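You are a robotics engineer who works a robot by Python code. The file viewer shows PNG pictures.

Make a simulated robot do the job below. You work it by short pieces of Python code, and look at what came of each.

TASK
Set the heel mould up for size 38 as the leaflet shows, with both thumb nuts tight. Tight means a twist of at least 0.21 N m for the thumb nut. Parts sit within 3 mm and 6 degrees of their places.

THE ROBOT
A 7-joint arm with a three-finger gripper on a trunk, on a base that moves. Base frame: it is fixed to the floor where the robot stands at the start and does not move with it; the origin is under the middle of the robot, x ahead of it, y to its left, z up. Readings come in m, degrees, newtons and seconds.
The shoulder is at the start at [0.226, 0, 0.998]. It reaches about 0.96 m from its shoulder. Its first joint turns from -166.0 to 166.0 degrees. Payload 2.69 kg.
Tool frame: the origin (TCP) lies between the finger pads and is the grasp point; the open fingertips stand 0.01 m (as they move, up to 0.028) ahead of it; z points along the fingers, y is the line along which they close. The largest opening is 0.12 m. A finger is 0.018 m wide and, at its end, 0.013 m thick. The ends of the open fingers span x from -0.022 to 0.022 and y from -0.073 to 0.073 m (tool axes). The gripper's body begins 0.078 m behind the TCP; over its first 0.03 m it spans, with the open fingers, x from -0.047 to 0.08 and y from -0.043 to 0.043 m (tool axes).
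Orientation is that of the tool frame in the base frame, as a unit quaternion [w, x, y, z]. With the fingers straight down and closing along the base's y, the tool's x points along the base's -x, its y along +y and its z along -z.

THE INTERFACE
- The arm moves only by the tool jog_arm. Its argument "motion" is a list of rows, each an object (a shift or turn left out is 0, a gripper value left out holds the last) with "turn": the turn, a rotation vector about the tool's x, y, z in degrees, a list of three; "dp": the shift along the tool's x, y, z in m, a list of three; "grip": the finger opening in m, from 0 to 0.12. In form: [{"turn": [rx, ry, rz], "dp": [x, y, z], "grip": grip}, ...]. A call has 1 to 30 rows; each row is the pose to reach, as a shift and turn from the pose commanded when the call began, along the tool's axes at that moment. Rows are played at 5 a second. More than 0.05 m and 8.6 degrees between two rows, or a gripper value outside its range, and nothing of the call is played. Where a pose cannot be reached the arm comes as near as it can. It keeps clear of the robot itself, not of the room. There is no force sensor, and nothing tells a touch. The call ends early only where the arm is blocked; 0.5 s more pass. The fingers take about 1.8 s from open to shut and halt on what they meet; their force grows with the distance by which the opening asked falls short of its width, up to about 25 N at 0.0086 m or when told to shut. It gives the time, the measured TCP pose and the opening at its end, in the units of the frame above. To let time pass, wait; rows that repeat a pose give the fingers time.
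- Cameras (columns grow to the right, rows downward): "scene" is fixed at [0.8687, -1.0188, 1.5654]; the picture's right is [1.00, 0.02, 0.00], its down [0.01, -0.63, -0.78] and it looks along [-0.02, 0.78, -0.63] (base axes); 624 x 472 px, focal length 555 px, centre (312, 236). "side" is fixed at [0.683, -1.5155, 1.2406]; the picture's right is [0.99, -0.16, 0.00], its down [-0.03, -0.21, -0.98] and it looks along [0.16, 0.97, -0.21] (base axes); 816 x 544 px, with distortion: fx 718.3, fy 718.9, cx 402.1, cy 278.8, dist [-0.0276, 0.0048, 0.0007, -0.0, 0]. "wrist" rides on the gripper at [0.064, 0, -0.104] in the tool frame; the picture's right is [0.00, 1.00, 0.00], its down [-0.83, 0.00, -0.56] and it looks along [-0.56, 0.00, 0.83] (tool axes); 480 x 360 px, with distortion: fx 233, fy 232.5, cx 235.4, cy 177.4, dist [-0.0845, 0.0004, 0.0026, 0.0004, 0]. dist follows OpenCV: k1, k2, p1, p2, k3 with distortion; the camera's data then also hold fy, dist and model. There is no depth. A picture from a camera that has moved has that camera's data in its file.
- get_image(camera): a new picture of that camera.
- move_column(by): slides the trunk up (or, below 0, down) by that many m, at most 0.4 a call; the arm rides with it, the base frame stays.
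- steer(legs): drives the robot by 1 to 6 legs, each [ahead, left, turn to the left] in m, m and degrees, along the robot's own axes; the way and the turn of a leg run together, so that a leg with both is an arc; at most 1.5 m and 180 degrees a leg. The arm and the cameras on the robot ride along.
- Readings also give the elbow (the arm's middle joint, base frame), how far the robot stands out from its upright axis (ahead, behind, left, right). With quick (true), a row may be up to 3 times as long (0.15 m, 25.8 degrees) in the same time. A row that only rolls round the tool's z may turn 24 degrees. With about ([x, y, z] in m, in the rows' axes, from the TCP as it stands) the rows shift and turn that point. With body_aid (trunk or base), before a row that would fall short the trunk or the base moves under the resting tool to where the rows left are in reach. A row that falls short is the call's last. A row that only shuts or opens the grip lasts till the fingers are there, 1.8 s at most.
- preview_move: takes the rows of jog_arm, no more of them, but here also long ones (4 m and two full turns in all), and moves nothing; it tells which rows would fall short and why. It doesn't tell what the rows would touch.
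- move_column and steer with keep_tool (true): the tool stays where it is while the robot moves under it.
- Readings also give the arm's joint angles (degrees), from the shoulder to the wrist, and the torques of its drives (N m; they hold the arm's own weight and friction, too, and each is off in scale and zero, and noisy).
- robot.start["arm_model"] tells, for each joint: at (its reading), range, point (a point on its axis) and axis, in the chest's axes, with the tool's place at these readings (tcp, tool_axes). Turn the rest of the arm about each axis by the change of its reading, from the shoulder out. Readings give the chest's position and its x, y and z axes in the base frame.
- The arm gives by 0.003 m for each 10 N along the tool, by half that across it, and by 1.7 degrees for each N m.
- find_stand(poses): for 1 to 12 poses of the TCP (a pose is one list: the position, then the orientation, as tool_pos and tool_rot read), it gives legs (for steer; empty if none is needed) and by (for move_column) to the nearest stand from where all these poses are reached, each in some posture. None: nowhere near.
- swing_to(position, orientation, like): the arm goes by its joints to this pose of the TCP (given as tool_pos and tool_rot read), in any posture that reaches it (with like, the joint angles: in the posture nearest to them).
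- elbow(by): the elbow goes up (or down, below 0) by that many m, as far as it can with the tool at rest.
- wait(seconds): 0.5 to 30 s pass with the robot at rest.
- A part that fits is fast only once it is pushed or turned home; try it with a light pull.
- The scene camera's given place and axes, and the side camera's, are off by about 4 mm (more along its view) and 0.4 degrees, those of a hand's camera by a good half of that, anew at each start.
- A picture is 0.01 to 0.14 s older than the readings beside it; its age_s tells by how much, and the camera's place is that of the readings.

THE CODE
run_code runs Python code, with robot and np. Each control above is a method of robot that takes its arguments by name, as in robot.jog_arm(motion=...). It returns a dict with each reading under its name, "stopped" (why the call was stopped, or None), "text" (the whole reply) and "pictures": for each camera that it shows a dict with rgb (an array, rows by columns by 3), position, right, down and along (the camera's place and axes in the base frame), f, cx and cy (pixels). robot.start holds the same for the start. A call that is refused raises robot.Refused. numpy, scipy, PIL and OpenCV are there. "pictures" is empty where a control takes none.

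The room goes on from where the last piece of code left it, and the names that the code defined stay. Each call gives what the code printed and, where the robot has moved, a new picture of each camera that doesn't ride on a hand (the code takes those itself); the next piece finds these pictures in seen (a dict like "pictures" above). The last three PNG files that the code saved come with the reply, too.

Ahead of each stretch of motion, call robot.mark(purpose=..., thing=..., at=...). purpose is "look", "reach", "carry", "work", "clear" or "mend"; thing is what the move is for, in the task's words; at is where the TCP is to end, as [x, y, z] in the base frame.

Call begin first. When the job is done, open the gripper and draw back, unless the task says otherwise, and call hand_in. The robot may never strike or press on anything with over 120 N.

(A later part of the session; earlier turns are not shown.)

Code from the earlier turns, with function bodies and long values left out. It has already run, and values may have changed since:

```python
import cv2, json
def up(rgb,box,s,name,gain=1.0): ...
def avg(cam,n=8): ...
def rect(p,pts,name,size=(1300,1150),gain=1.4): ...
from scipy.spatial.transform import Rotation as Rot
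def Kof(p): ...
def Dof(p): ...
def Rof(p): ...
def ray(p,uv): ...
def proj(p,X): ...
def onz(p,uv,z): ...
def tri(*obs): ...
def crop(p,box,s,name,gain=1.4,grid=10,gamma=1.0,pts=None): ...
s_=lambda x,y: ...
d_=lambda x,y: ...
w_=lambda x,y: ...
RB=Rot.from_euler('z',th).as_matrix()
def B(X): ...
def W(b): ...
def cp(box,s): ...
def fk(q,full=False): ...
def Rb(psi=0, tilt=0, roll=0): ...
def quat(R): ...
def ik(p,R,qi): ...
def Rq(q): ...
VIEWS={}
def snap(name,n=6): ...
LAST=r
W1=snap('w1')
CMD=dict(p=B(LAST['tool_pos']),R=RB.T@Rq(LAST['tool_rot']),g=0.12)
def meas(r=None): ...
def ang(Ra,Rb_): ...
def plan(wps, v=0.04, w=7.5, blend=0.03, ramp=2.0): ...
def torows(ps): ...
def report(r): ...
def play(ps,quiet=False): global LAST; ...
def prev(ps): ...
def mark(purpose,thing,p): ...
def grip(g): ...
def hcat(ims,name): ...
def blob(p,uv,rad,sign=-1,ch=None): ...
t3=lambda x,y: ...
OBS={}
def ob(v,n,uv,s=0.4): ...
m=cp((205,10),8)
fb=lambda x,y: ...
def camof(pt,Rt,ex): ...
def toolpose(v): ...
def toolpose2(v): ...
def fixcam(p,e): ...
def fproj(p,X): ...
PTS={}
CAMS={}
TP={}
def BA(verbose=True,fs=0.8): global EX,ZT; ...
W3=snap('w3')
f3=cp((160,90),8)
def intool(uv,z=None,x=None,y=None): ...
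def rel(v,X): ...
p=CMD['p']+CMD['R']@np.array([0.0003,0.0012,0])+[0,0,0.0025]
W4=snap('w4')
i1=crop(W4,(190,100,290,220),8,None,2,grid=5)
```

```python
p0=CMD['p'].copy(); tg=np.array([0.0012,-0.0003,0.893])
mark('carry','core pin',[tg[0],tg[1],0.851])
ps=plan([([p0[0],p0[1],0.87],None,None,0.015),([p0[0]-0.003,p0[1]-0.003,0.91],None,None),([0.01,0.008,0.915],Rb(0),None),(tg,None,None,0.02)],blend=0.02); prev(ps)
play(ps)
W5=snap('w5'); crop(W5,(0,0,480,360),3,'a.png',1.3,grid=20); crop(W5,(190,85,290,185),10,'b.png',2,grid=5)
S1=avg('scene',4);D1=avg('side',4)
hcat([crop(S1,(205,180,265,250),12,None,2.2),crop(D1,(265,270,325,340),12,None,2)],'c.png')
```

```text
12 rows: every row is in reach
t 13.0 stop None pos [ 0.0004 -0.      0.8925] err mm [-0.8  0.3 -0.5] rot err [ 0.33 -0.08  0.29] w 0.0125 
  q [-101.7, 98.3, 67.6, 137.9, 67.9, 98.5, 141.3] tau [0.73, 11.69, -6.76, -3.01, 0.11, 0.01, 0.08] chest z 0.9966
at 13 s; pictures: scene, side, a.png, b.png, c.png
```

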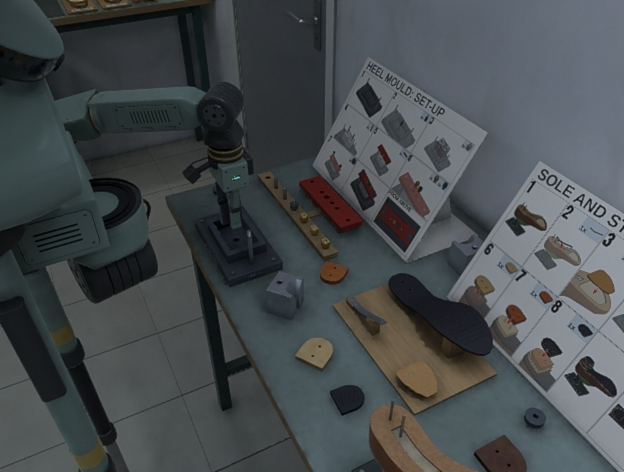

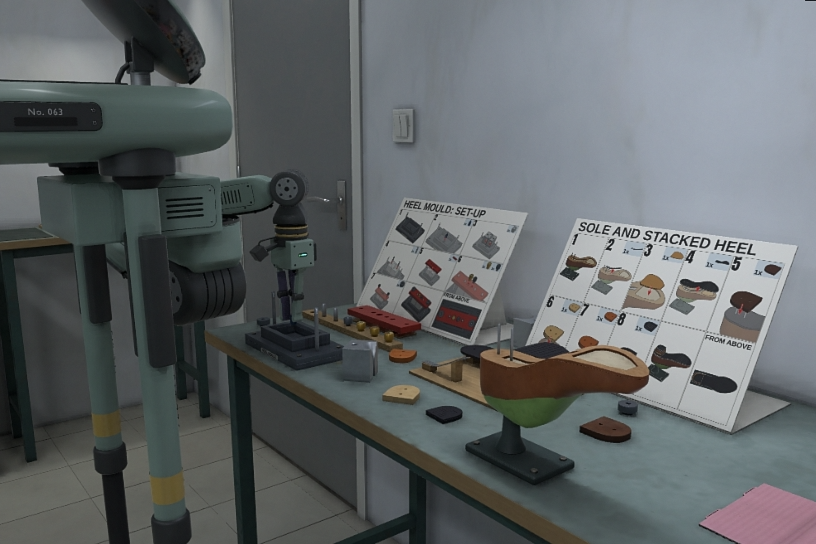

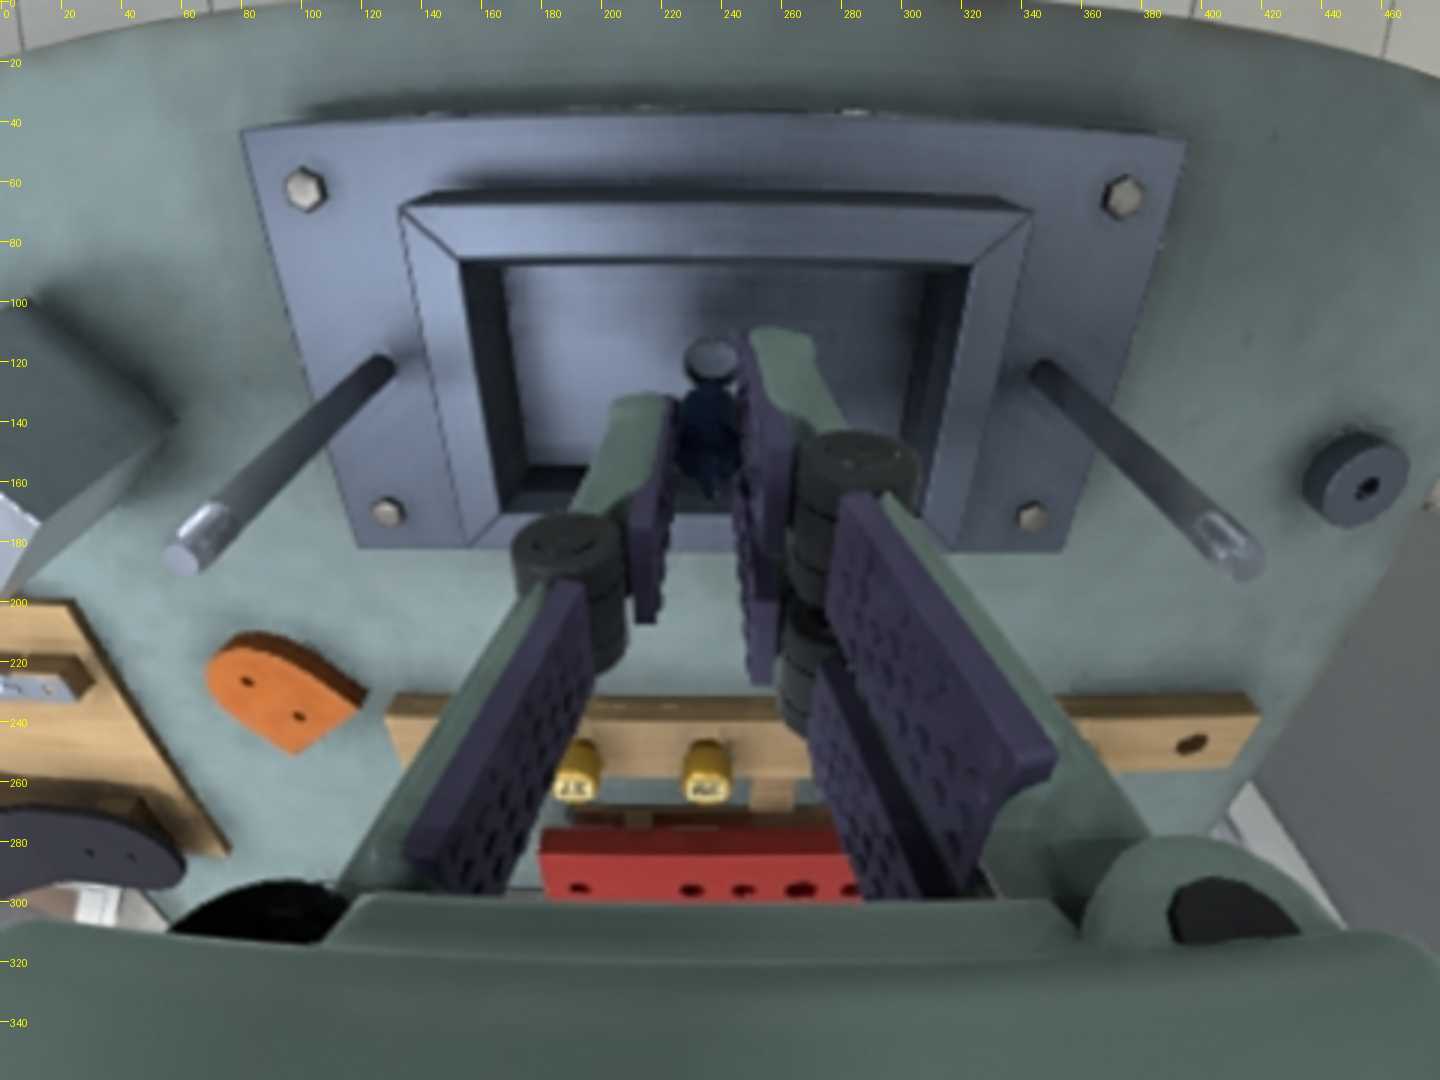

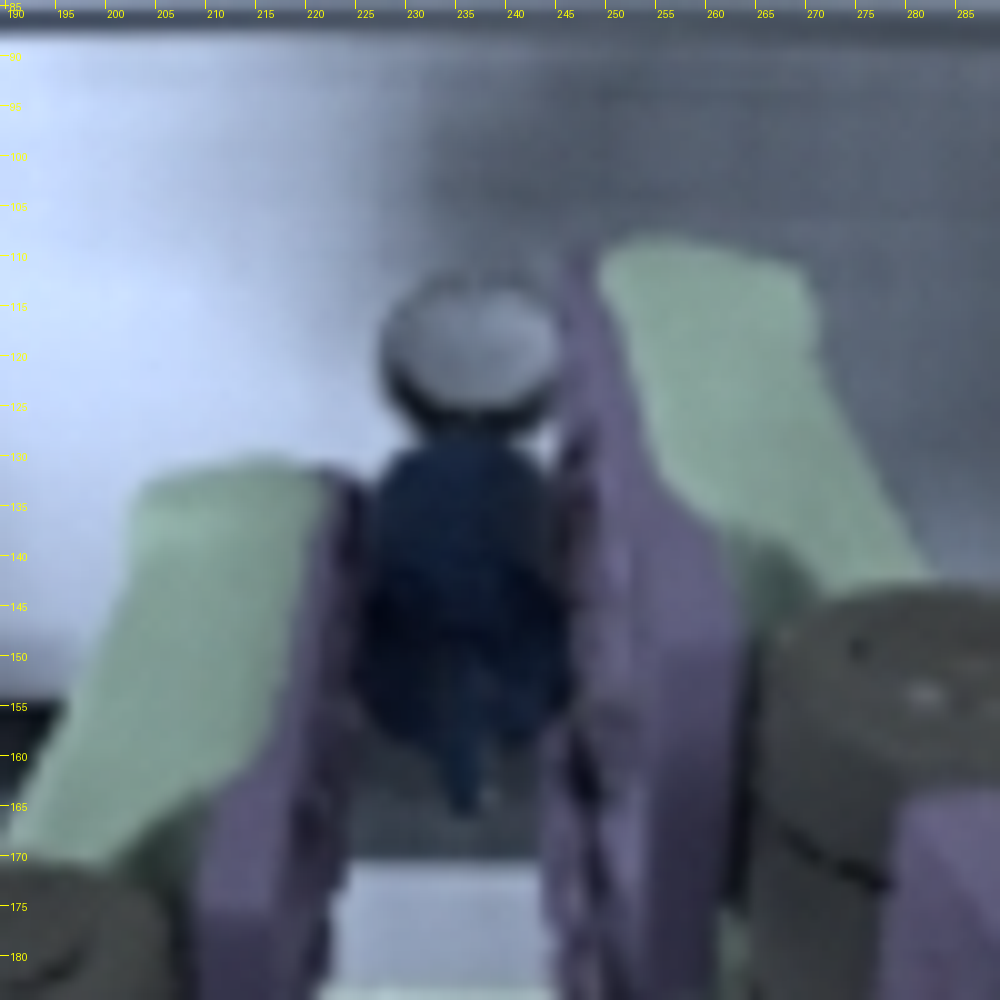

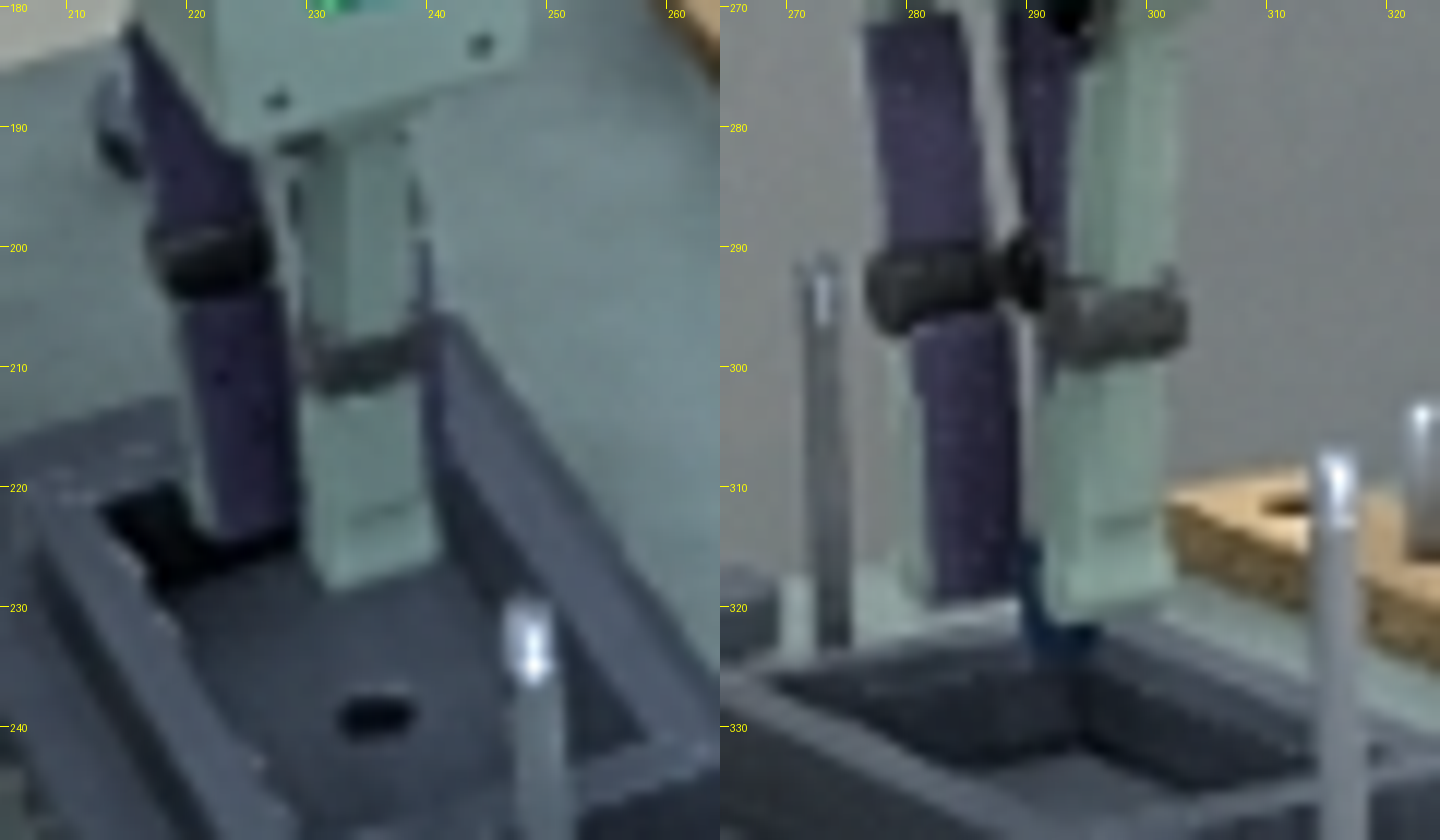

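```python
def auto(v,names,sig=0.35):
    cam=camof(*toolpose(v),EX); p=VIEWS[v]
    spec={'sc':(.0055,1,None),'pl':(.008,-1,0),'or':(.004,-1,0),'dw':(.006,1,None),'nu':(.0065,-1,None),'h1':(.008,-1,None),'h2':(.008,-1,None)}
    for n in names:
        X=W(PTS[n]);uv=proj(cam,X)[0];dz=np.dot(X-cam['position'],cam['along']);r_,sg,ch=spec[n[:2]]
        u2=blob(p,uv,max(3,r_*233/dz),sg,ch);print(n,np.round(uv,1),np.round(u2-uv,1));ob(v,n,u2,sig)
auto('w5',['or1','or2','pl5','pl4','pl3','pl2'])
f5=cp((190,85),10)
ob('w5','hole',f5(472,356),.4)
hcat([crop(W5,(85,48,175,108),8,None,1.6,grid=5),crop(W5,(300,48,390,108),8,None,1.6,grid=5)],'a.png')
hcat([crop(W5,(45,145,185,200),6,None,1.6,grid=5),crop(W5,(295,145,470,200),6,None,1.6,grid=5)],'b.png')
crop(W5,(180,240,250,275),16,'c.png',1.1,grid=0).rotate(180).save('c.png')
```

```text
or1 [ 81.8 226.6] [0.2 0.2]
or2 [ 99.3 237.8] [-0.   0.6]
pl5 [192.7 294.9] [-0.3  7. ]
pl4 [229.9 295.2] [0.1 4.9]
pl3 [247.  295.4] [0.  5.7]
pl2 [266.2 295.1] [0.1 2.7]
at 13 s; pictures: a.png, b.png, c.png
```

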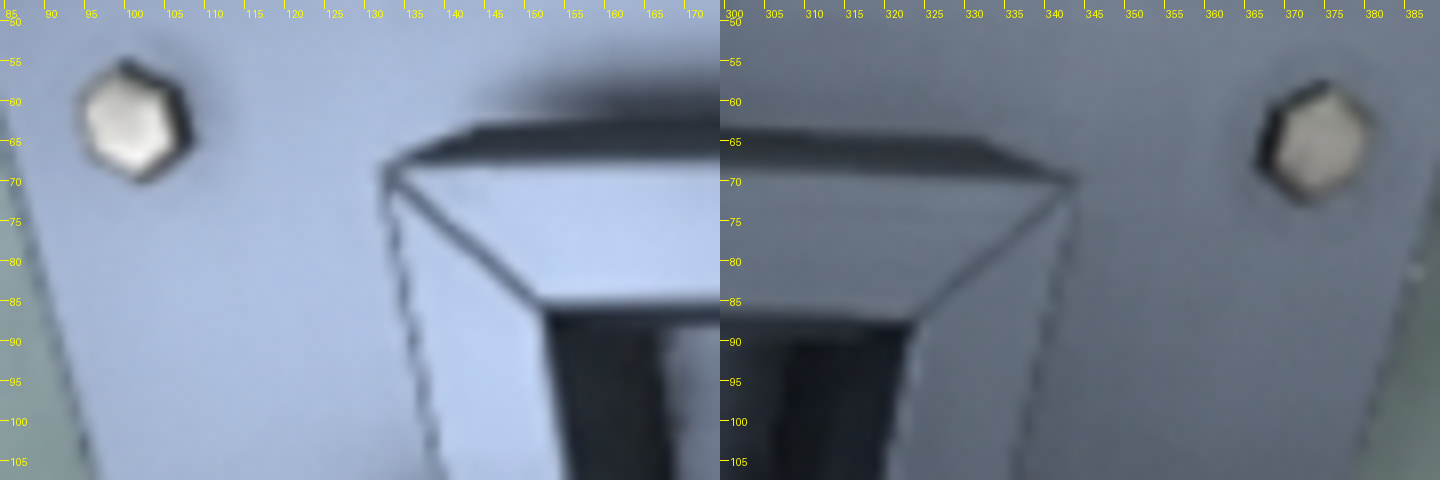

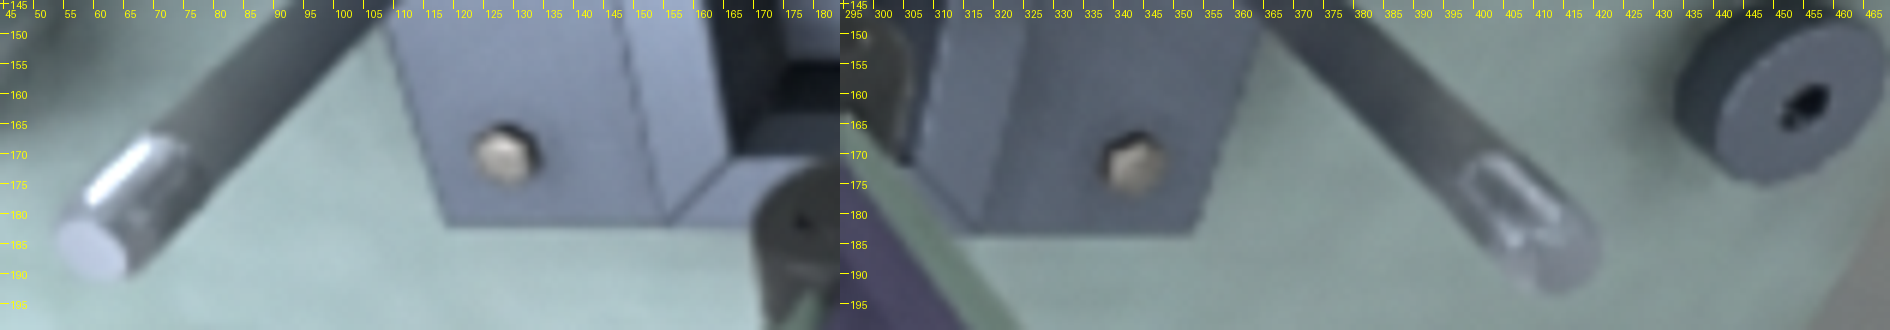

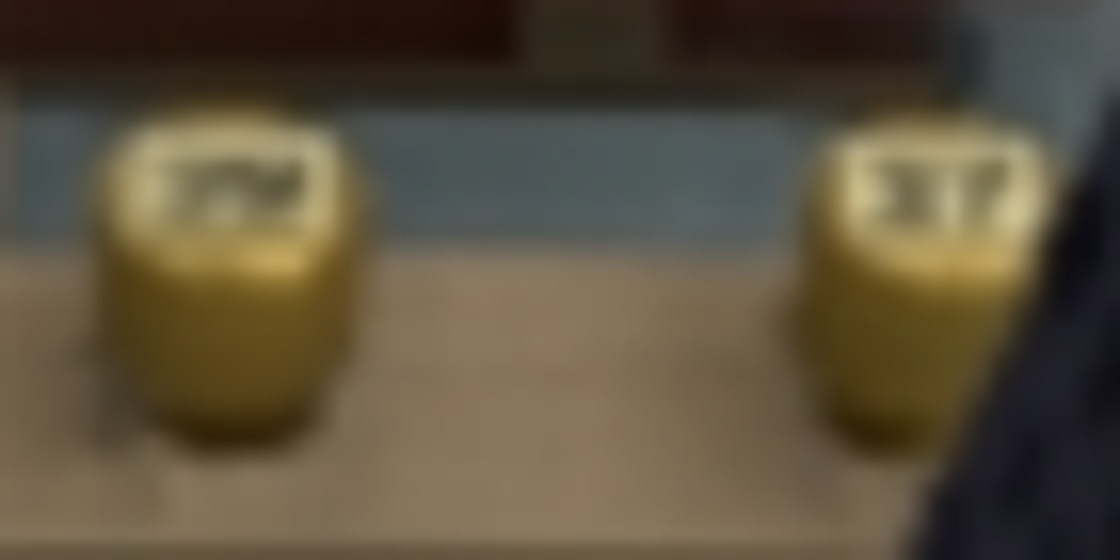

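```python
for n,uv in [('pl5',t3(579,888)),('pl4',t3(691,890)),('pl3',t3(742,890)),('pl2',t3(800,889))]: ob('w5',n,uv,.6)
g1=cp((85,48),8);g2=lambda x,y:cp((300,48),8)(x-720,y);g3=cp((45,145),6);g4=lambda x,y:cp((295,145),6)(x-840,y)
for n,uv in [('scFR',g1(130,122)),('scFL',g2(1323,144)),('scBR',g3(504,157)),('scBL',g4(1137,167)),('stR',g3(92,250)),('stL',g4(1566,262)),('nut1',g4(1806,105)),
             ('poFR',g1(388,168)),('poFL',g2(1074,181)),('piFR',g1(542,307)),('piFL',g2(916,319)),('piBR',g3(730,157)),('poBR',g3(666,226)),('poBL',g4(984,236))]: ob('w5',n,uv,.4)
for n,uv in [('poFR',m(366,204)),('poFL',m(1188,260)),('piFR',m(436,292)),('piFL',m(1113,328)),('piBR',m(409,694)),('poBR',m(345,757)),('poBL',m(1072,780))]: ob('w1',n,uv,.5)
BA()
print('hole in tool',rel('w5',PTS['hole']))
for z in (0.018,0.0197,0.021): print('pin top',intool(f5(458,652),z=z))
print('tip',intool(f5(460,800),z=0.0041),'bottom near edge',intool(f5(462,432),z=0.036))
o,dd=ray(CAMS['D'],(292.8,323.8));X=TP['w5'][0];t=np.dot((X-o)[:2],dd[:2])/np.dot(dd[:2],dd[:2]);print('pin bottom z',(o+t*dd)[2],B(X))
```

```text
EX mm [-2.4058 -0.238   4.1761] deg [ 0.1062 -0.0543 -0.4828] sd [0.4067 0.3438 0.9686] [0.114  0.1218 0.1101] tips [0.0095 0.0281 0.0001] rms 0.46172967361729217
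w0 [0.07 0.64 1.13] [-0.01 -0.06 -0.  ]
w1 [ 0.13  0.49 -0.1 ] [0.08 0.02 0.01]
w2 [ 0.03 -0.12  0.16] [-0.   -0.   -0.05]
w3 [-0.04 -0.36  0.09] [-0.05 -0.01  0.04]
w5 [-0.15 -0.09 -0.46] [-0.04  0.01  0.04]
dark [0.1618 0.0521 0.8303] [0.7 0.7 1.3]
dw1 [0.1614 0.1525 0.8418] [0.6 0.5 1.4]
dw2 [0.1616 0.1024 0.8421] [0.6 0.5 1.3]
h1hole [ 0.0146 -0.1951  0.8589] [0.8 0.7 1.3]
h2hole [ 0.397  -0.2816  0.8583] [1.6 1.7 2. ]
hole [0.0012 0.0013 0.8201] [0.6 0.5 1.4]
nut1 [0.0365 0.2121 0.8151] [0.6 0.7 1.3]
or1 [ 0.1326 -0.1756  0.809 ] [0.9 0.7 1.3]
or2 [ 0.1513 -0.1606  0.8089] [0.9 0.7 1.3]
piBR [ 0.033  -0.0519  0.8432] [1.  0.5 1.8]
piFL [-0.0301  0.055   0.8433] [0.5 1.8 4.2]
piFR [-0.0295 -0.0519  0.8431] [0.7 0.5 1.9]
pin [0.1611 0.2029 0.8236] [0.5 0.7 1.6]
pintip [0.1614 0.203  0.8393] [0.6 0.8 1.7]
pl0 [0.2416 0.1187 0.8267] [0.7 0.6 1.2]
pl1 [0.242  0.0686 0.8264] [0.7 0.6 1.2]
pl2 [0.2422 0.0454 0.8261] [0.7 0.6 1.2]
pl3 [0.2419 0.0192 0.8266] [0.8 0.7 1.3]
pl4 [ 0.2425 -0.0037  0.8262] [0.8 0.7 1.3]
pl5 [ 0.2425 -0.0539  0.8263] [0.8 0.7 1.3]
poBL [0.0426 0.0658 0.8449] [0.8 1.4 2.2]
poBR [ 0.0442 -0.0623  0.8427] [1.1 0.5 1.7]
poFL [-0.0408  0.0659  0.8416] [0.8 2.6 5.8]
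poFR [-0.0399 -0.0629  0.8413] [0.7 0.6 1.9]
scBL [0.0454 0.0961 0.8228] [0.6 0.7 1.3]
scBR [ 0.0462 -0.0923  0.8227] [0.7 0.6 1.2]
scFL [-0.0426  0.0961  0.8223] [0.5 0.6 1.3]
scFR [-0.0417 -0.0927  0.8226] [0.6 0.6 1.2]
stL [0.0018 0.0884 0.9053] [0.5 0.7 1.2]
stR [ 0.0024 -0.0845  0.9058] [0.7 0.5 1.2]
hole in tool [-0.0008  0.001   0.072 ]
pin top [ 0.0014 -0.      0.018 ]
pin top [ 0.0005 -0.      0.0197]
pin top [-0.0001 -0.      0.021 ]
tip [-0.0001  0.0001  0.0041] bottom near edge [0.0075 0.0001 0.036 ]
pin bottom z 0.8549877209585866 [ 0.0003 -0.0001  0.892 ]
at 13 s; pictures: none, as the robot has not moved
```

```python
pt,Rt=TP['w5'];Rt=RB.T@Rt
p=CMD['p']+Rt@np.array([-0.0012,0.0010,0.0325])
play(plan([(p,None,None)],v=0.015))
W6=snap('w6')
def auto2(v,ref,names,rad=7,sig=0.35):
    # transfer features from view ref by template matching, with a plane-induced warp
    cam=camof(*toolpose(v),EX);cr=CAMS[ref];g=VIEWS[v]['rgb'].mean(2).astype(np.float32);gr=VIEWS[ref]['rgb'].mean(2).astype(np.float32)
    for n in names:
        X=W(PTS[n]);u=proj(cam,X)[0];ur=OBS[(ref,n)][0] if (ref,n) in OBS else proj(cr,X)[0]
        if not(rad+5<u[0]<475-rad and rad+5<u[1]<355-rad): continue
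        Q=[X,X+[.004,0,0],X+[0,.004,0]];A=np.linalg.solve(proj(cam,Q)[1:]-u,proj(cr,Q)[1:]-proj(cr,X))
        k=4;gx,gy=np.meshgrid(np.arange(-rad*k,rad*k+1)/k,np.arange(-rad*k,rad*k+1)/k);mm=np.stack([gx,gy],-1)@A+ur
        T=cv2.remap(gr,mm[...,0].astype(np.float32),mm[...,1].astype(np.float32),cv2.INTER_CUBIC)
        s=rad+4;gx,gy=np.meshgrid(np.arange(-s*k,s*k+1)/k+u[0],np.arange(-s*k,s*k+1)/k+u[1]);I=cv2.remap(g,gx.astype(np.float32),gy.astype(np.float32),cv2.INTER_CUBIC)
        cc=cv2.matchTemplate(I,T,cv2.TM_CCOEFF_NORMED);_,mx,_,lc=cv2.minMaxLoc(cc);du=np.array(lc)/k-4
        ok=mx>0.8 and np.abs(du).max()<3.9;print(' ',n,np.round(u),du,round(mx,2),'' if ok else 'skipped')
        if ok: ob(v,n,u+du,sig)
MOULD=['scFR','scFL','scBR','scBL','poFR','poFL','piFR','piFL','piBR','poBR','poBL']
auto2('w6','w5',MOULD+['or1','or2','nut1'])
BA(False);print('hole in tool',rel('w6',PTS['hole']))
crop(W6,(190,85,290,185),10,'b.png',2,grid=5)
```

```text
t 14.3 stop None pos [0.0013 0.0017 0.8599] err mm [-1.1  0.8 -0.6] rot err [ 0.33 -0.08  0.15] w 0.0125 
  q [-102.0, 96.0, 72.6, 139.6, 73.1, 96.6, 141.2] tau [0.02, 11.68, -6.91, -1.98, 0.18, -0.02, 0.06] chest z 0.9966
  scFR [71. 70.] [ 0.75 -1.25] 0.98 
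  scFL [400.  72.] [0.25 0.25] 0.98 
  scBR [111. 192.] [ 0.25 -1.  ] 0.97 
  scBL [358. 193.] [-0.25  0.  ] 0.97 
  poFR [105.  77.] [ 0.75 -0.5 ] 0.98 
  poFL [366.  78.] [-0.25  0.25] 0.97 
  piFR [129.  99.] [ 0.75 -1.  ] 1.0 
  piFL [342.  99.] [-0.25 -0.5 ] 0.99 
  piBR [151. 196.] [ 0.25 -1.  ] 0.99 
  poBR [140. 209.] [ 4.   -1.25] 0.9 skipped
  poBL [330. 210.] [ 4. -4.] 0.87 skipped
  or1 [ 65. 249.] [ 0.25 -1.  ] 0.98 
  or2 [ 85. 260.] [-0.25 -1.  ] 0.98 
EX mm [-2.405  -0.2433  4.1873] deg [ 0.1086 -0.06   -0.4937] sd [0.4013 0.3389 0.9675] [0.1104 0.1175 0.1075] tips [0.0095 0.0281 0.0001] rms 0.4587816996325619
  outlier w1 poFR [0.2235 1.2888]
hole in tool [ 0.0003 -0.0005  0.0403]
at 14 s; pictures: scene, side, b.png
```

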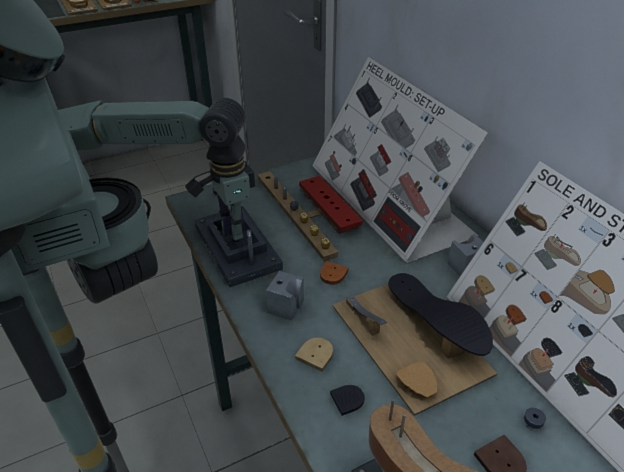

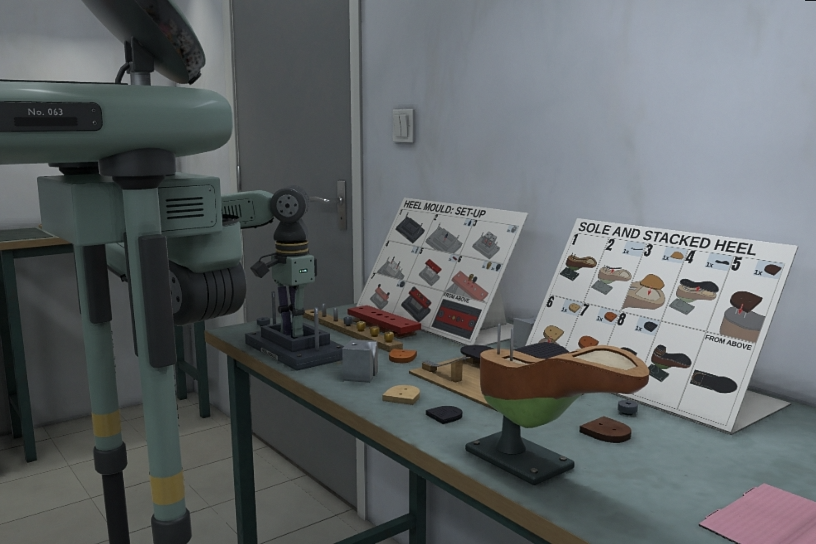

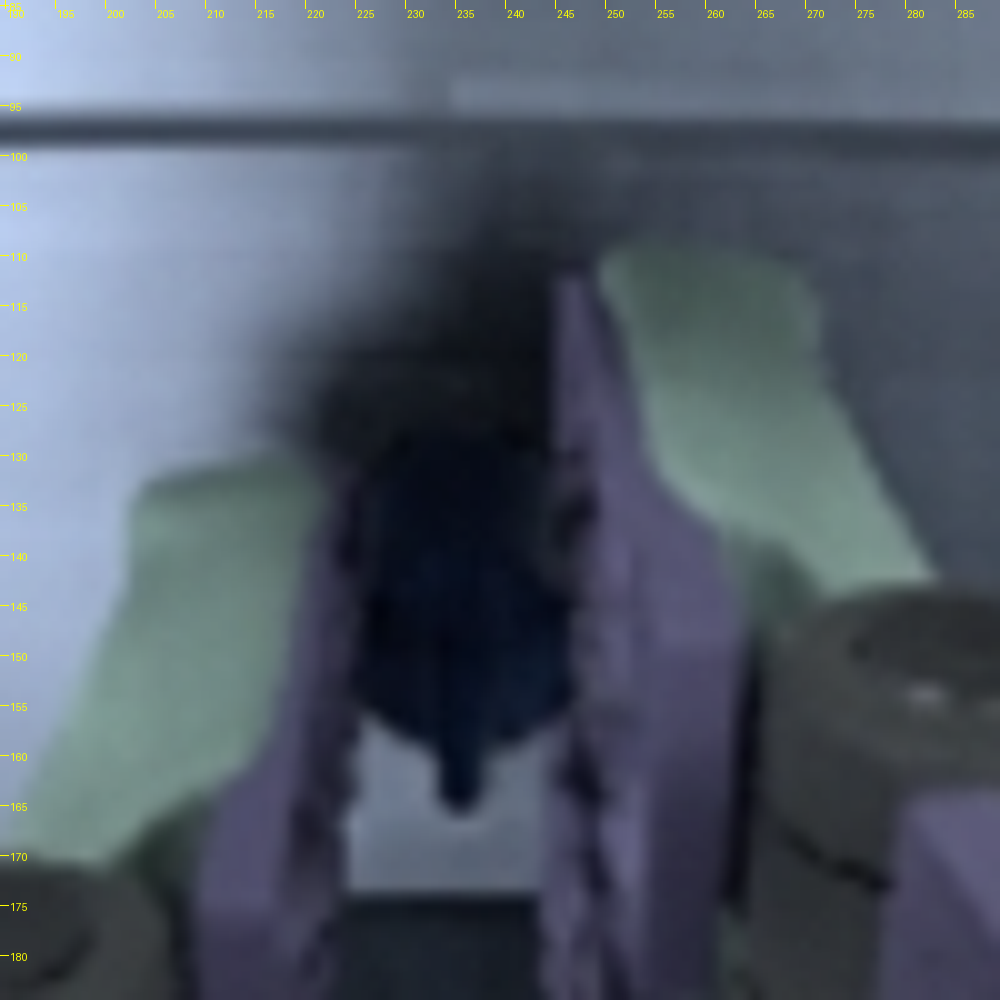

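```python
Rt=RB.T@TP['w6'][1]
p=CMD['p']+Rt@np.array([0,-0.0004,0.0105])
play(plan([(CMD['p']+Rt@np.array([0,-0.0004,0.002]),None,None),(p,None,None)],v=0.004,ramp=1))
W7=snap('w7');auto2('w7','w6',MOULD[:9]+['or1','or2']);BA(False);print('hole in tool',rel('w7',PTS['hole']))
crop(W7,(190,85,290,185),10,'b.png',2.5,grid=5,gamma=0.8)
```

```text
t 15.3 stop None pos [0.0038 0.0009 0.8488] err mm [ 1.3  0.4 -1.2] rot err [ 0.22 -0.06  0.29] w 0.0125 
  q [-101.9, 95.3, 74.4, 140.1, 74.9, 95.9, 141.1] tau [0.12, 11.81, -6.73, -1.7, 0.16, 0.01, 0.13] chest z 0.9966
  scFR [59. 68.] [0.5  2.75] 0.99 
  scFL [415.  72.] [-2.5  2.5] 0.96 
  scBR [104. 198.] [0.25 1.25] 0.98 
  scBL [367. 201.] [-1.75  1.  ] 0.98 
  poFR [94. 76.] [0.   3.25] 0.98 
  poFL [381.  79.] [-3.  3.] 0.97 
  piFR [121.  99.] [0. 3.] 1.0 
  piFL [353. 101.] [-2.5   2.75] 1.0 
  piBR [147. 204.] [-0.25  1.25] 1.0 
  or1 [ 59. 255.] [0.5 0.5] 0.99 
  or2 [ 79. 267.] [0.25 0.5 ] 0.99 
EX mm [-2.31   -0.2168  4.2395] deg [ 0.1333 -0.1079 -0.5125] sd [0.4001 0.3373 0.9662] [0.1096 0.116  0.1067] tips [0.0095 0.028  0.0001] rms 0.46793981949569124
  outlier w1 poFR [0.2791 1.2828]
hole in tool [ 0.0011 -0.0003  0.0294]
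at 15 s; pictures: scene, side, b.png
```

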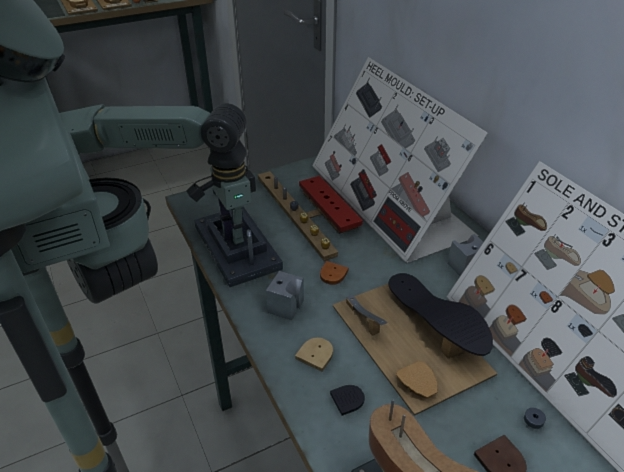

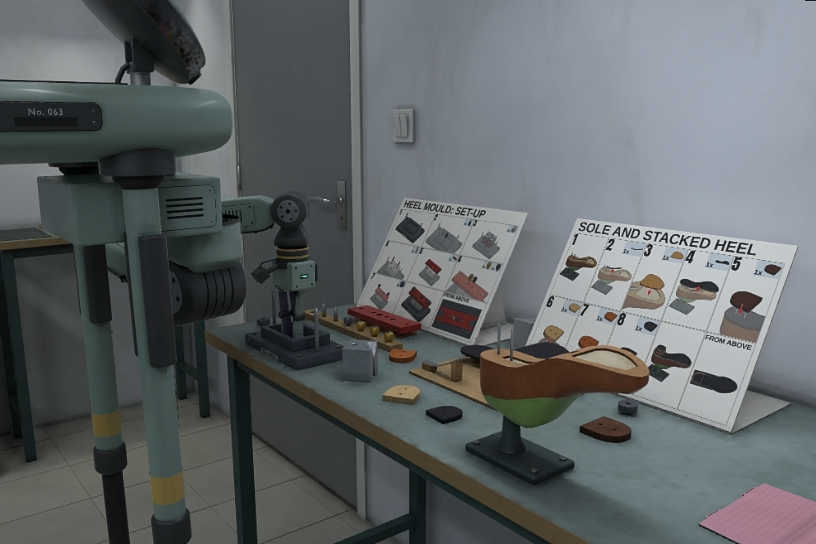

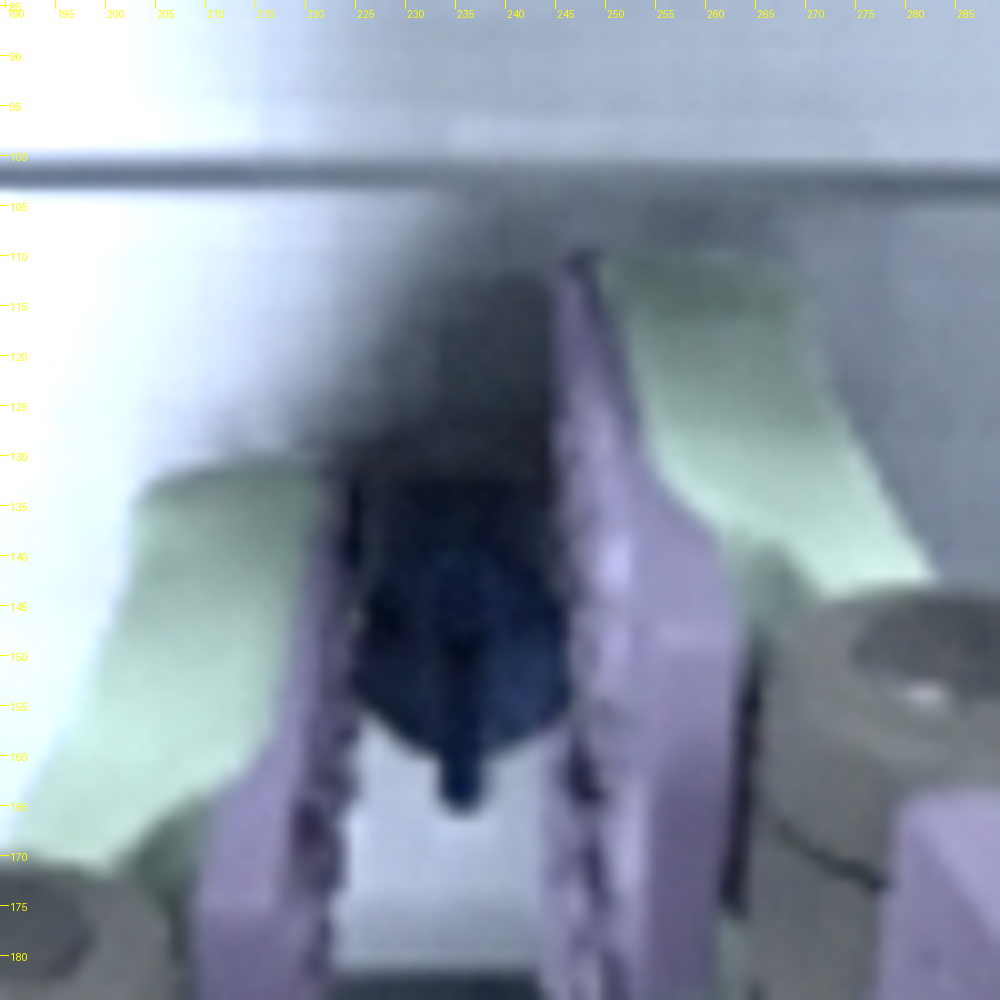

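```python
def toolpose(v):
    p=VIEWS[v]; p1=np.array(p['read']['tool_pos'],float);R1=Rq(p['read']['tool_rot']);p2,R2=toolpose2(v)
    R2=R2@Rot.from_rotvec(np.radians([0.05,0.03,0.27])).as_matrix(); p2=p2-R1@np.array([-0.0005,0.0003,0.0005])
    return (p1+p2)/2,Rot.from_matrix([R1,R2]).mean().as_matrix()
for v in ['w3','w4','w5','w6','w7']:
    p1=np.array(VIEWS[v]['read']['tool_pos']);R1=Rq(VIEWS[v]['read']['tool_rot']);p2,R2=toolpose2(v);print(v,R1.T@(p2-p1)*1000,np.degrees(Rot.from_matrix(R1.T@R2).as_rotvec()))
BA()
crop(W1,(85,205,190,305),12,'a.png',1.2,grid=5)
crop(W1,(100,45,190,125),12,'b.png',1.0,grid=5)
crop(W5,(125,55,350,190),7,'c.png',2.2,grid=5,gamma=0.8)
```

```text
w3 [-1.4581  0.2383  0.6237] [-0.0903  0.0589 -0.3214]
w4 [-0.7862  0.268   0.2521] [-0.0623  0.0563 -0.2182]
w5 [-0.0255  1.6522 -0.2549] [ 0.0004  0.1187 -0.1358]
w6 [-0.45    0.1742 -0.4898] [ 0.0185  0.0055 -0.3085]
w7 [ 0.7143  1.2705 -1.0643] [-0.0579 -0.0027 -0.2511]
EX mm [-2.3592 -0.319   4.1645] deg [ 0.0865 -0.0704 -0.5135] sd [0.3985 0.3374 0.9673] [0.1096 0.1145 0.1064] tips [0.0095 0.0281 0.0001] rms 0.4614931939250405
w0 [-0.09  0.67  0.63] [ 0.01 -0.   -0.03]
w1 [0.17 0.57 0.21] [ 0.11 -0.02 -0.  ]
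w2 [ 0.15 -0.19  0.25] [-0.   -0.   -0.06]
w3 [-0.24 -0.47  0.03] [-0.05 -0.01  0.02]
w5 [ 0.27 -0.46 -0.81] [-0.03 -0.01  0.04]
w6 [0.28 0.22 0.01] [-0.03 -0.02  0.09]
w7 [-0.71  0.29 -0.03] [ 0.    0.01 -0.01]
dark [0.162  0.0523 0.8303] [0.7 0.7 1.3]
dw1 [0.1615 0.1526 0.842 ] [0.6 0.5 1.4]
dw2 [0.1617 0.1026 0.8421] [0.6 0.5 1.2]
h1hole [ 0.0146 -0.1947  0.8588] [0.7 0.6 1.2]
h2hole [ 0.397  -0.2815  0.8579] [1.6 1.7 2. ]
hole [0.0013 0.0015 0.8202] [0.5 0.5 1.3]
nut1 [0.0367 0.2122 0.8153] [0.5 0.7 1.2]
or1 [ 0.1326 -0.1753  0.8088] [0.8 0.6 1.2]
or2 [ 0.1512 -0.1603  0.809 ] [0.8 0.6 1.2]
piBR [ 0.0331 -0.0517  0.8431] [0.9 0.4 1.3]
piFL [-0.0297  0.0559  0.8416] [0.4 1.1 2.3]
piFR [-0.0294 -0.0516  0.843 ] [0.6 0.4 1.5]
pin [0.1612 0.2029 0.8238] [0.5 0.7 1.6]
pintip [0.1615 0.203  0.8395] [0.6 0.8 1.6]
pl0 [0.2418 0.1189 0.8266] [0.7 0.6 1.2]
pl1 [0.2422 0.0688 0.8264] [0.7 0.6 1.2]
pl2 [0.2424 0.0456 0.826 ] [0.7 0.6 1.2]
pl3 [0.242  0.0194 0.8265] [0.7 0.7 1.2]
pl4 [ 0.2426 -0.0035  0.8261] [0.8 0.7 1.2]
pl5 [ 0.2426 -0.0537  0.8261] [0.8 0.7 1.2]
poBL [0.0428 0.0661 0.8449] [0.8 1.4 2.2]
poBR [ 0.0443 -0.062   0.8427] [1.  0.5 1.7]
poFL [-0.0403  0.0668  0.8404] [0.5 1.2 2.4]
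poFR [-0.0398 -0.0624  0.8419] [0.6 0.5 1.5]
scBL [0.0455 0.0963 0.823 ] [0.5 0.6 1.2]
scBR [ 0.0462 -0.092   0.8227] [0.6 0.4 1.1]
scFL [-0.0424  0.0964  0.8227] [0.4 0.5 1.2]
scFR [-0.0417 -0.0924  0.8226] [0.6 0.5 1.1]
stL [0.0019 0.0885 0.9055] [0.4 0.7 1.2]
stR [ 0.0025 -0.0842  0.9059] [0.6 0.5 1.1]
at 15 s; pictures: a.png, b.png, c.png
```

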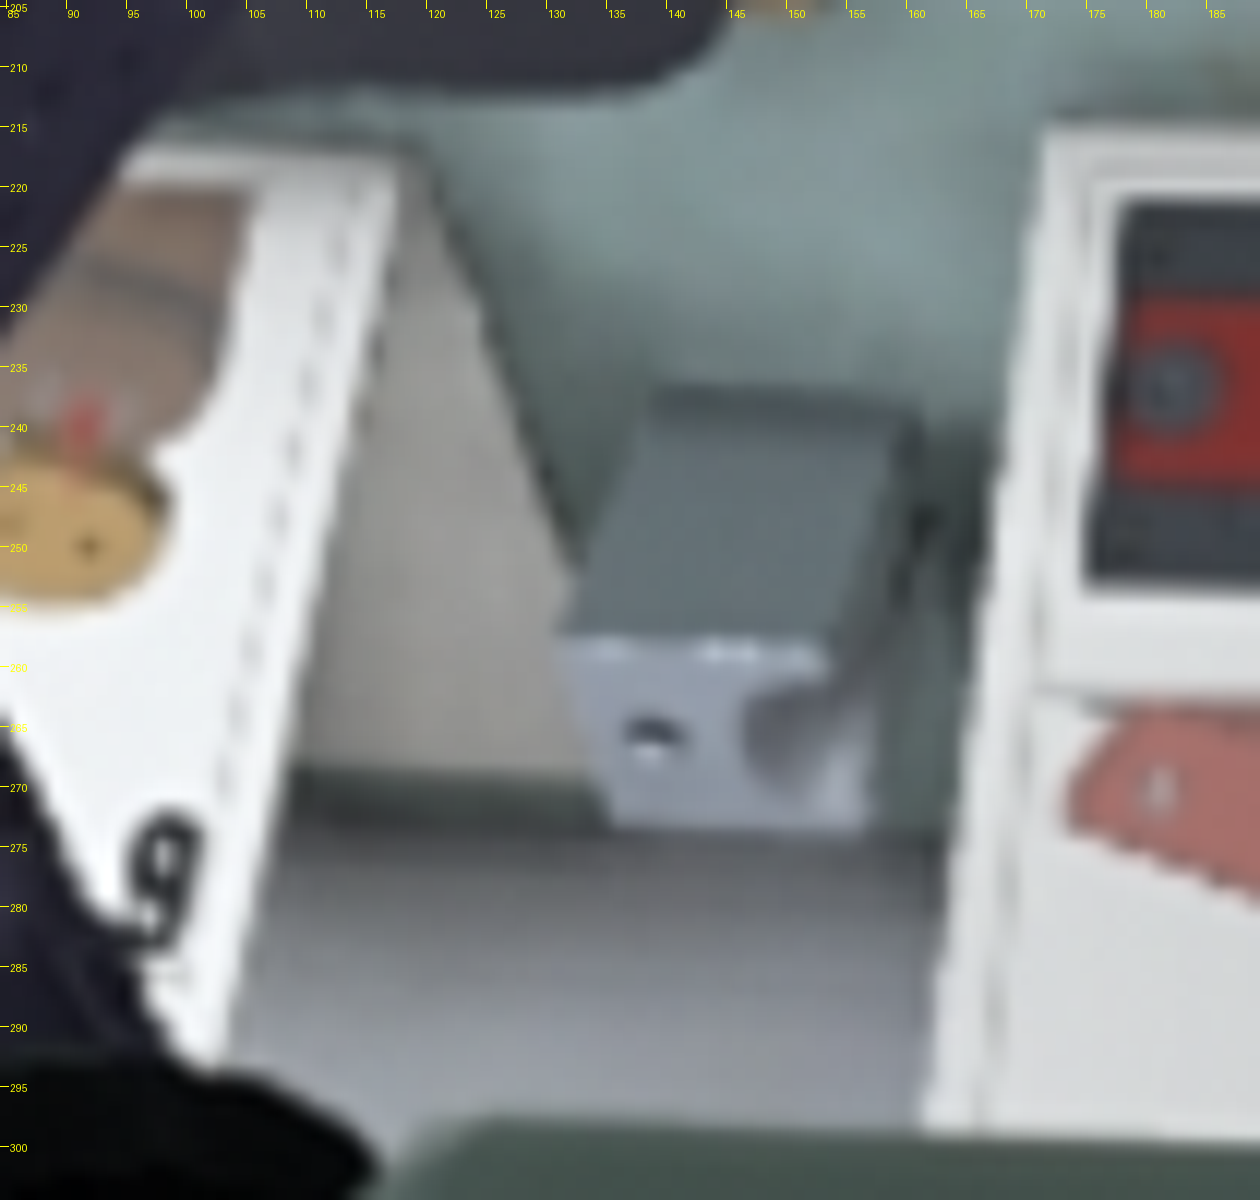

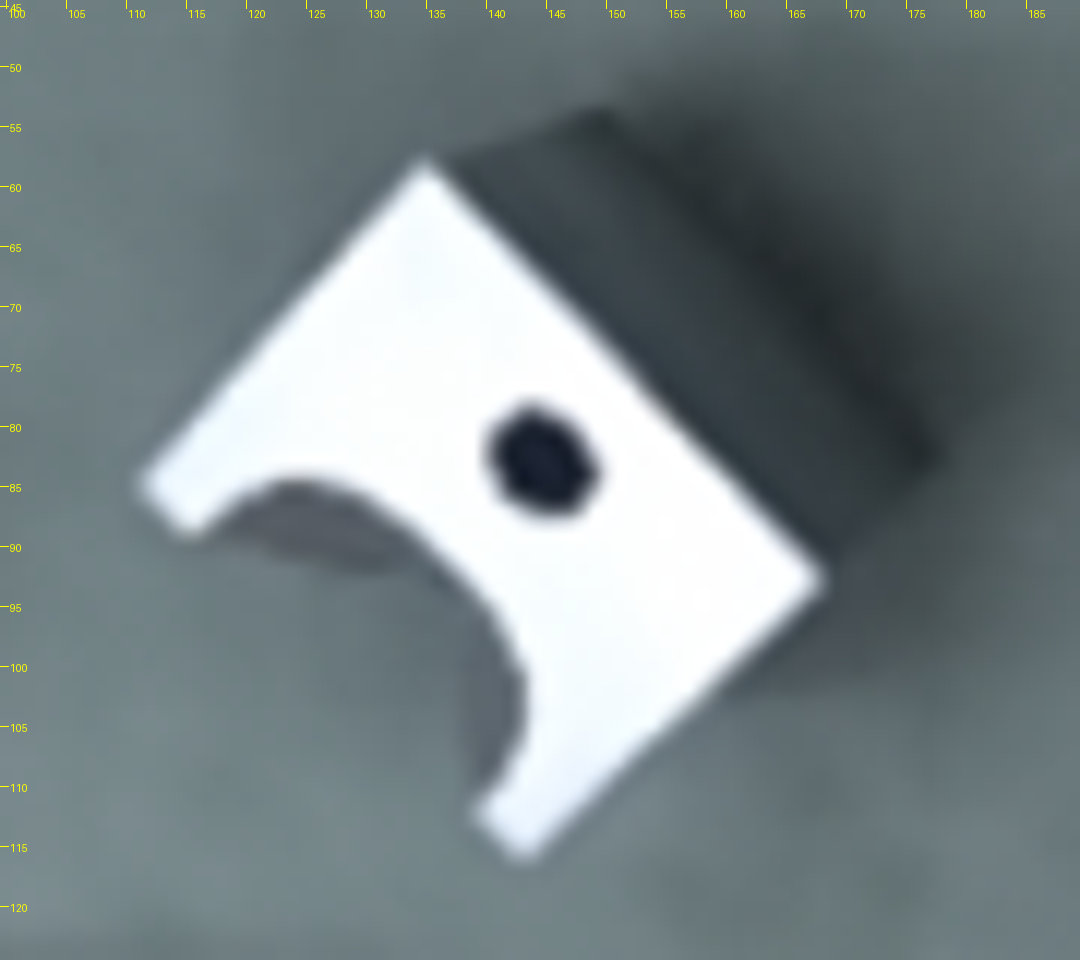

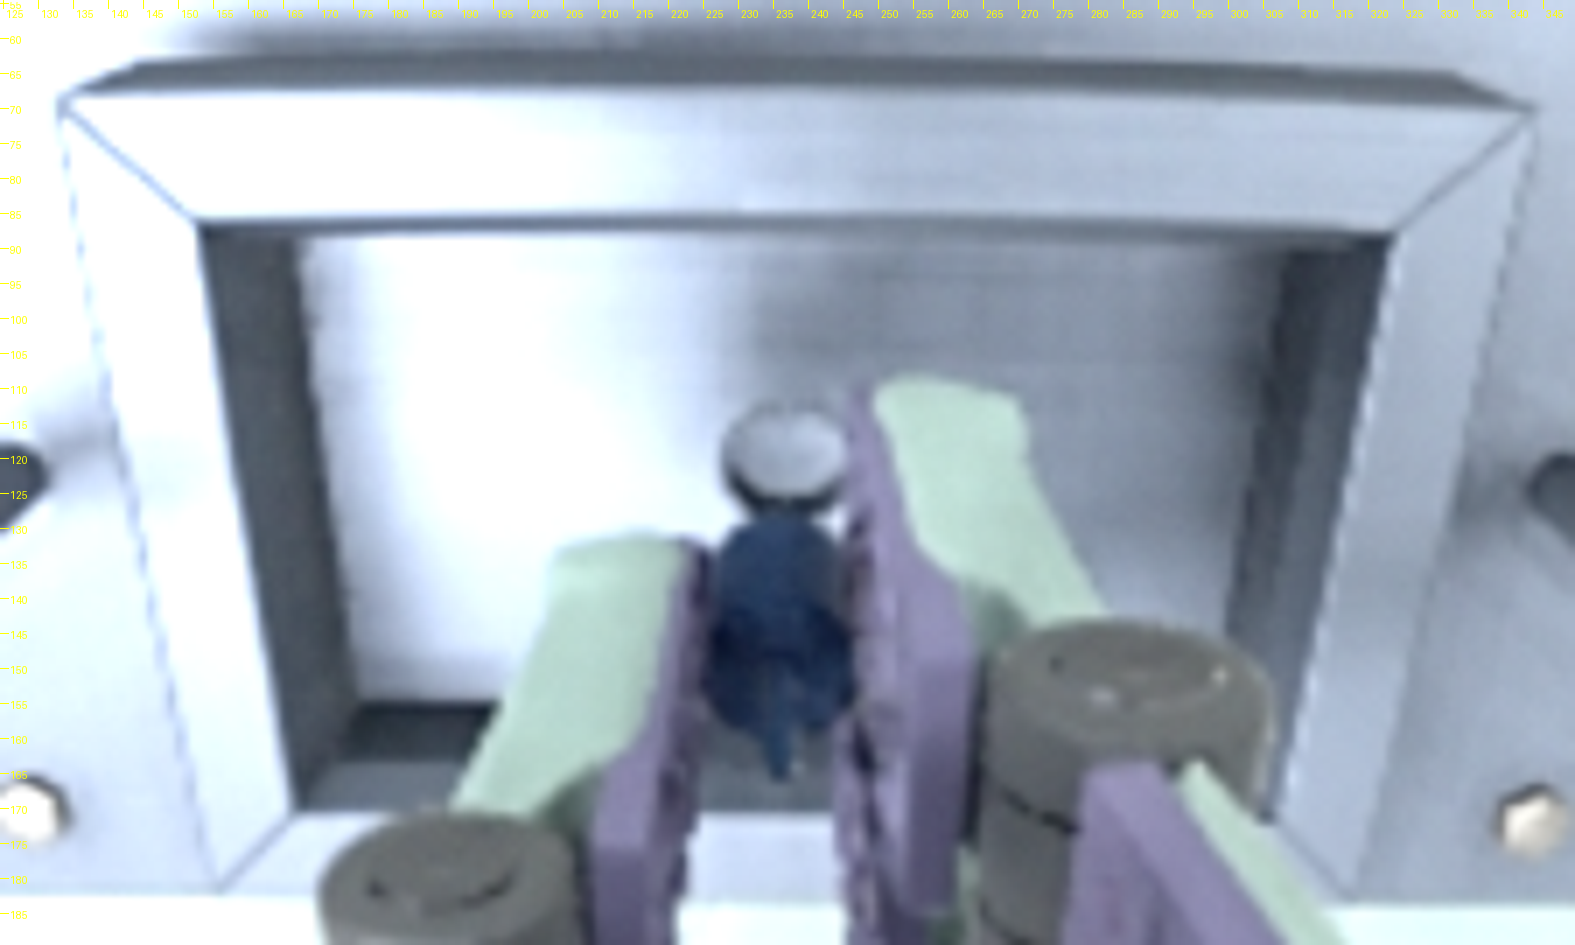

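```python
k1=cp((85,205),12);k2=cp((100,45),12);k3=cp((125,55),7)
def onb(v,uv,z): return B(onz(CAMS[v],uv,z))
print('floor',[onb('w5',k3(*q),0.8205) for q in [(360,702),(300,260),(1225,620),(1275,270)]])
print('floor w1',[onb('w1',m(*q),0.8205) for q in [(447,310),(430,648),(980,668),(1038,345)]])
H1=np.array([onb('w1',k2(*q),0.859) for q in [(424,156),(828,578),(526,866),(134,485)]]);print('h1',H1,np.linalg.norm(H1-np.roll(H1,1,0),axis=1),H1.mean(0))
e=(H1[2]+H1[3]-H1[0]-H1[1]);print('cavity dir',np.degrees(np.arctan2(e[1],e[0])),np.degrees(np.arctan2(*(H1[1]+H1[2]-H1[0]-H1[3])[1::-1])))
print('h2',[onb('w1',k1(*q),0.859) for q in [(556,635),(828,648),(870,832),(612,825)]])
def onleaf(v,uv,X0):
    o,dd=ray(CAMS[v],uv);o=B(o);dd=dd@RB;n=np.array([1.76,0,-1]);t=(np.dot(n,[X0,0,0.807])-n@o)/(n@dd);return o+t*dd
print('lf1 edge',[onleaf('w1',k1(*q),0.290) for q in [(1044,135),(975,650),(920,1125)]])
print('lf2 edge',[onleaf('w1',k1(*q),0.302) for q in [(400,170),(300,720),(225,1060)]])
print('S lf1',[onleaf('S',q,0.290) for q in [s_(1310,372),s_(988,885)]],'lf2',[onleaf('S',q,0.302) for q in [(541,162),s_(1148,1030)]])
```

```text
floor [array([ 0.0316, -0.0488,  0.8205]), array([-0.0203, -0.0489,  0.8205]), array([0.0196, 0.0529, 0.8205]), array([-0.0206,  0.0519,  0.8205])]
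floor w1 [array([-0.0252, -0.0475,  0.8205]), array([ 0.0306, -0.0463,  0.8205]), array([0.0299, 0.0544, 0.8205]), array([-0.0249,  0.0528,  0.8205])]
h1 [[-0.0162 -0.202   0.859 ]
 [ 0.0266 -0.1653  0.859 ]
 [ 0.0592 -0.2041  0.859 ]
 [ 0.0163 -0.2401  0.859 ]] [0.05   0.0564 0.0506 0.0561] [ 0.0215 -0.2029  0.859 ]
cavity dir -49.76327493269637 40.33035382995214
h2 [array([ 0.3663, -0.2926,  0.859 ]), array([ 0.3668, -0.2435,  0.859 ]), array([ 0.4225, -0.246 ,  0.859 ]), array([ 0.4239, -0.296 ,  0.859 ])]
lf1 edge [array([ 0.2904, -0.206 ,  0.8078]), array([ 0.3332, -0.2064,  0.883 ]), array([ 0.3681, -0.206 ,  0.9444])]
lf2 edge [array([ 0.3029, -0.3245,  0.8086]), array([ 0.3495, -0.3211,  0.8906]), array([ 0.3755, -0.3223,  0.9363])]
S lf1 [array([ 0.4379, -0.2118,  1.0673]), array([ 0.2915, -0.2109,  0.8097])] lf2 [array([ 0.4498, -0.3344,  1.0672]), array([ 0.3018, -0.3298,  0.8067])]
at 15 s; pictures: none, as the robot has not moved
```

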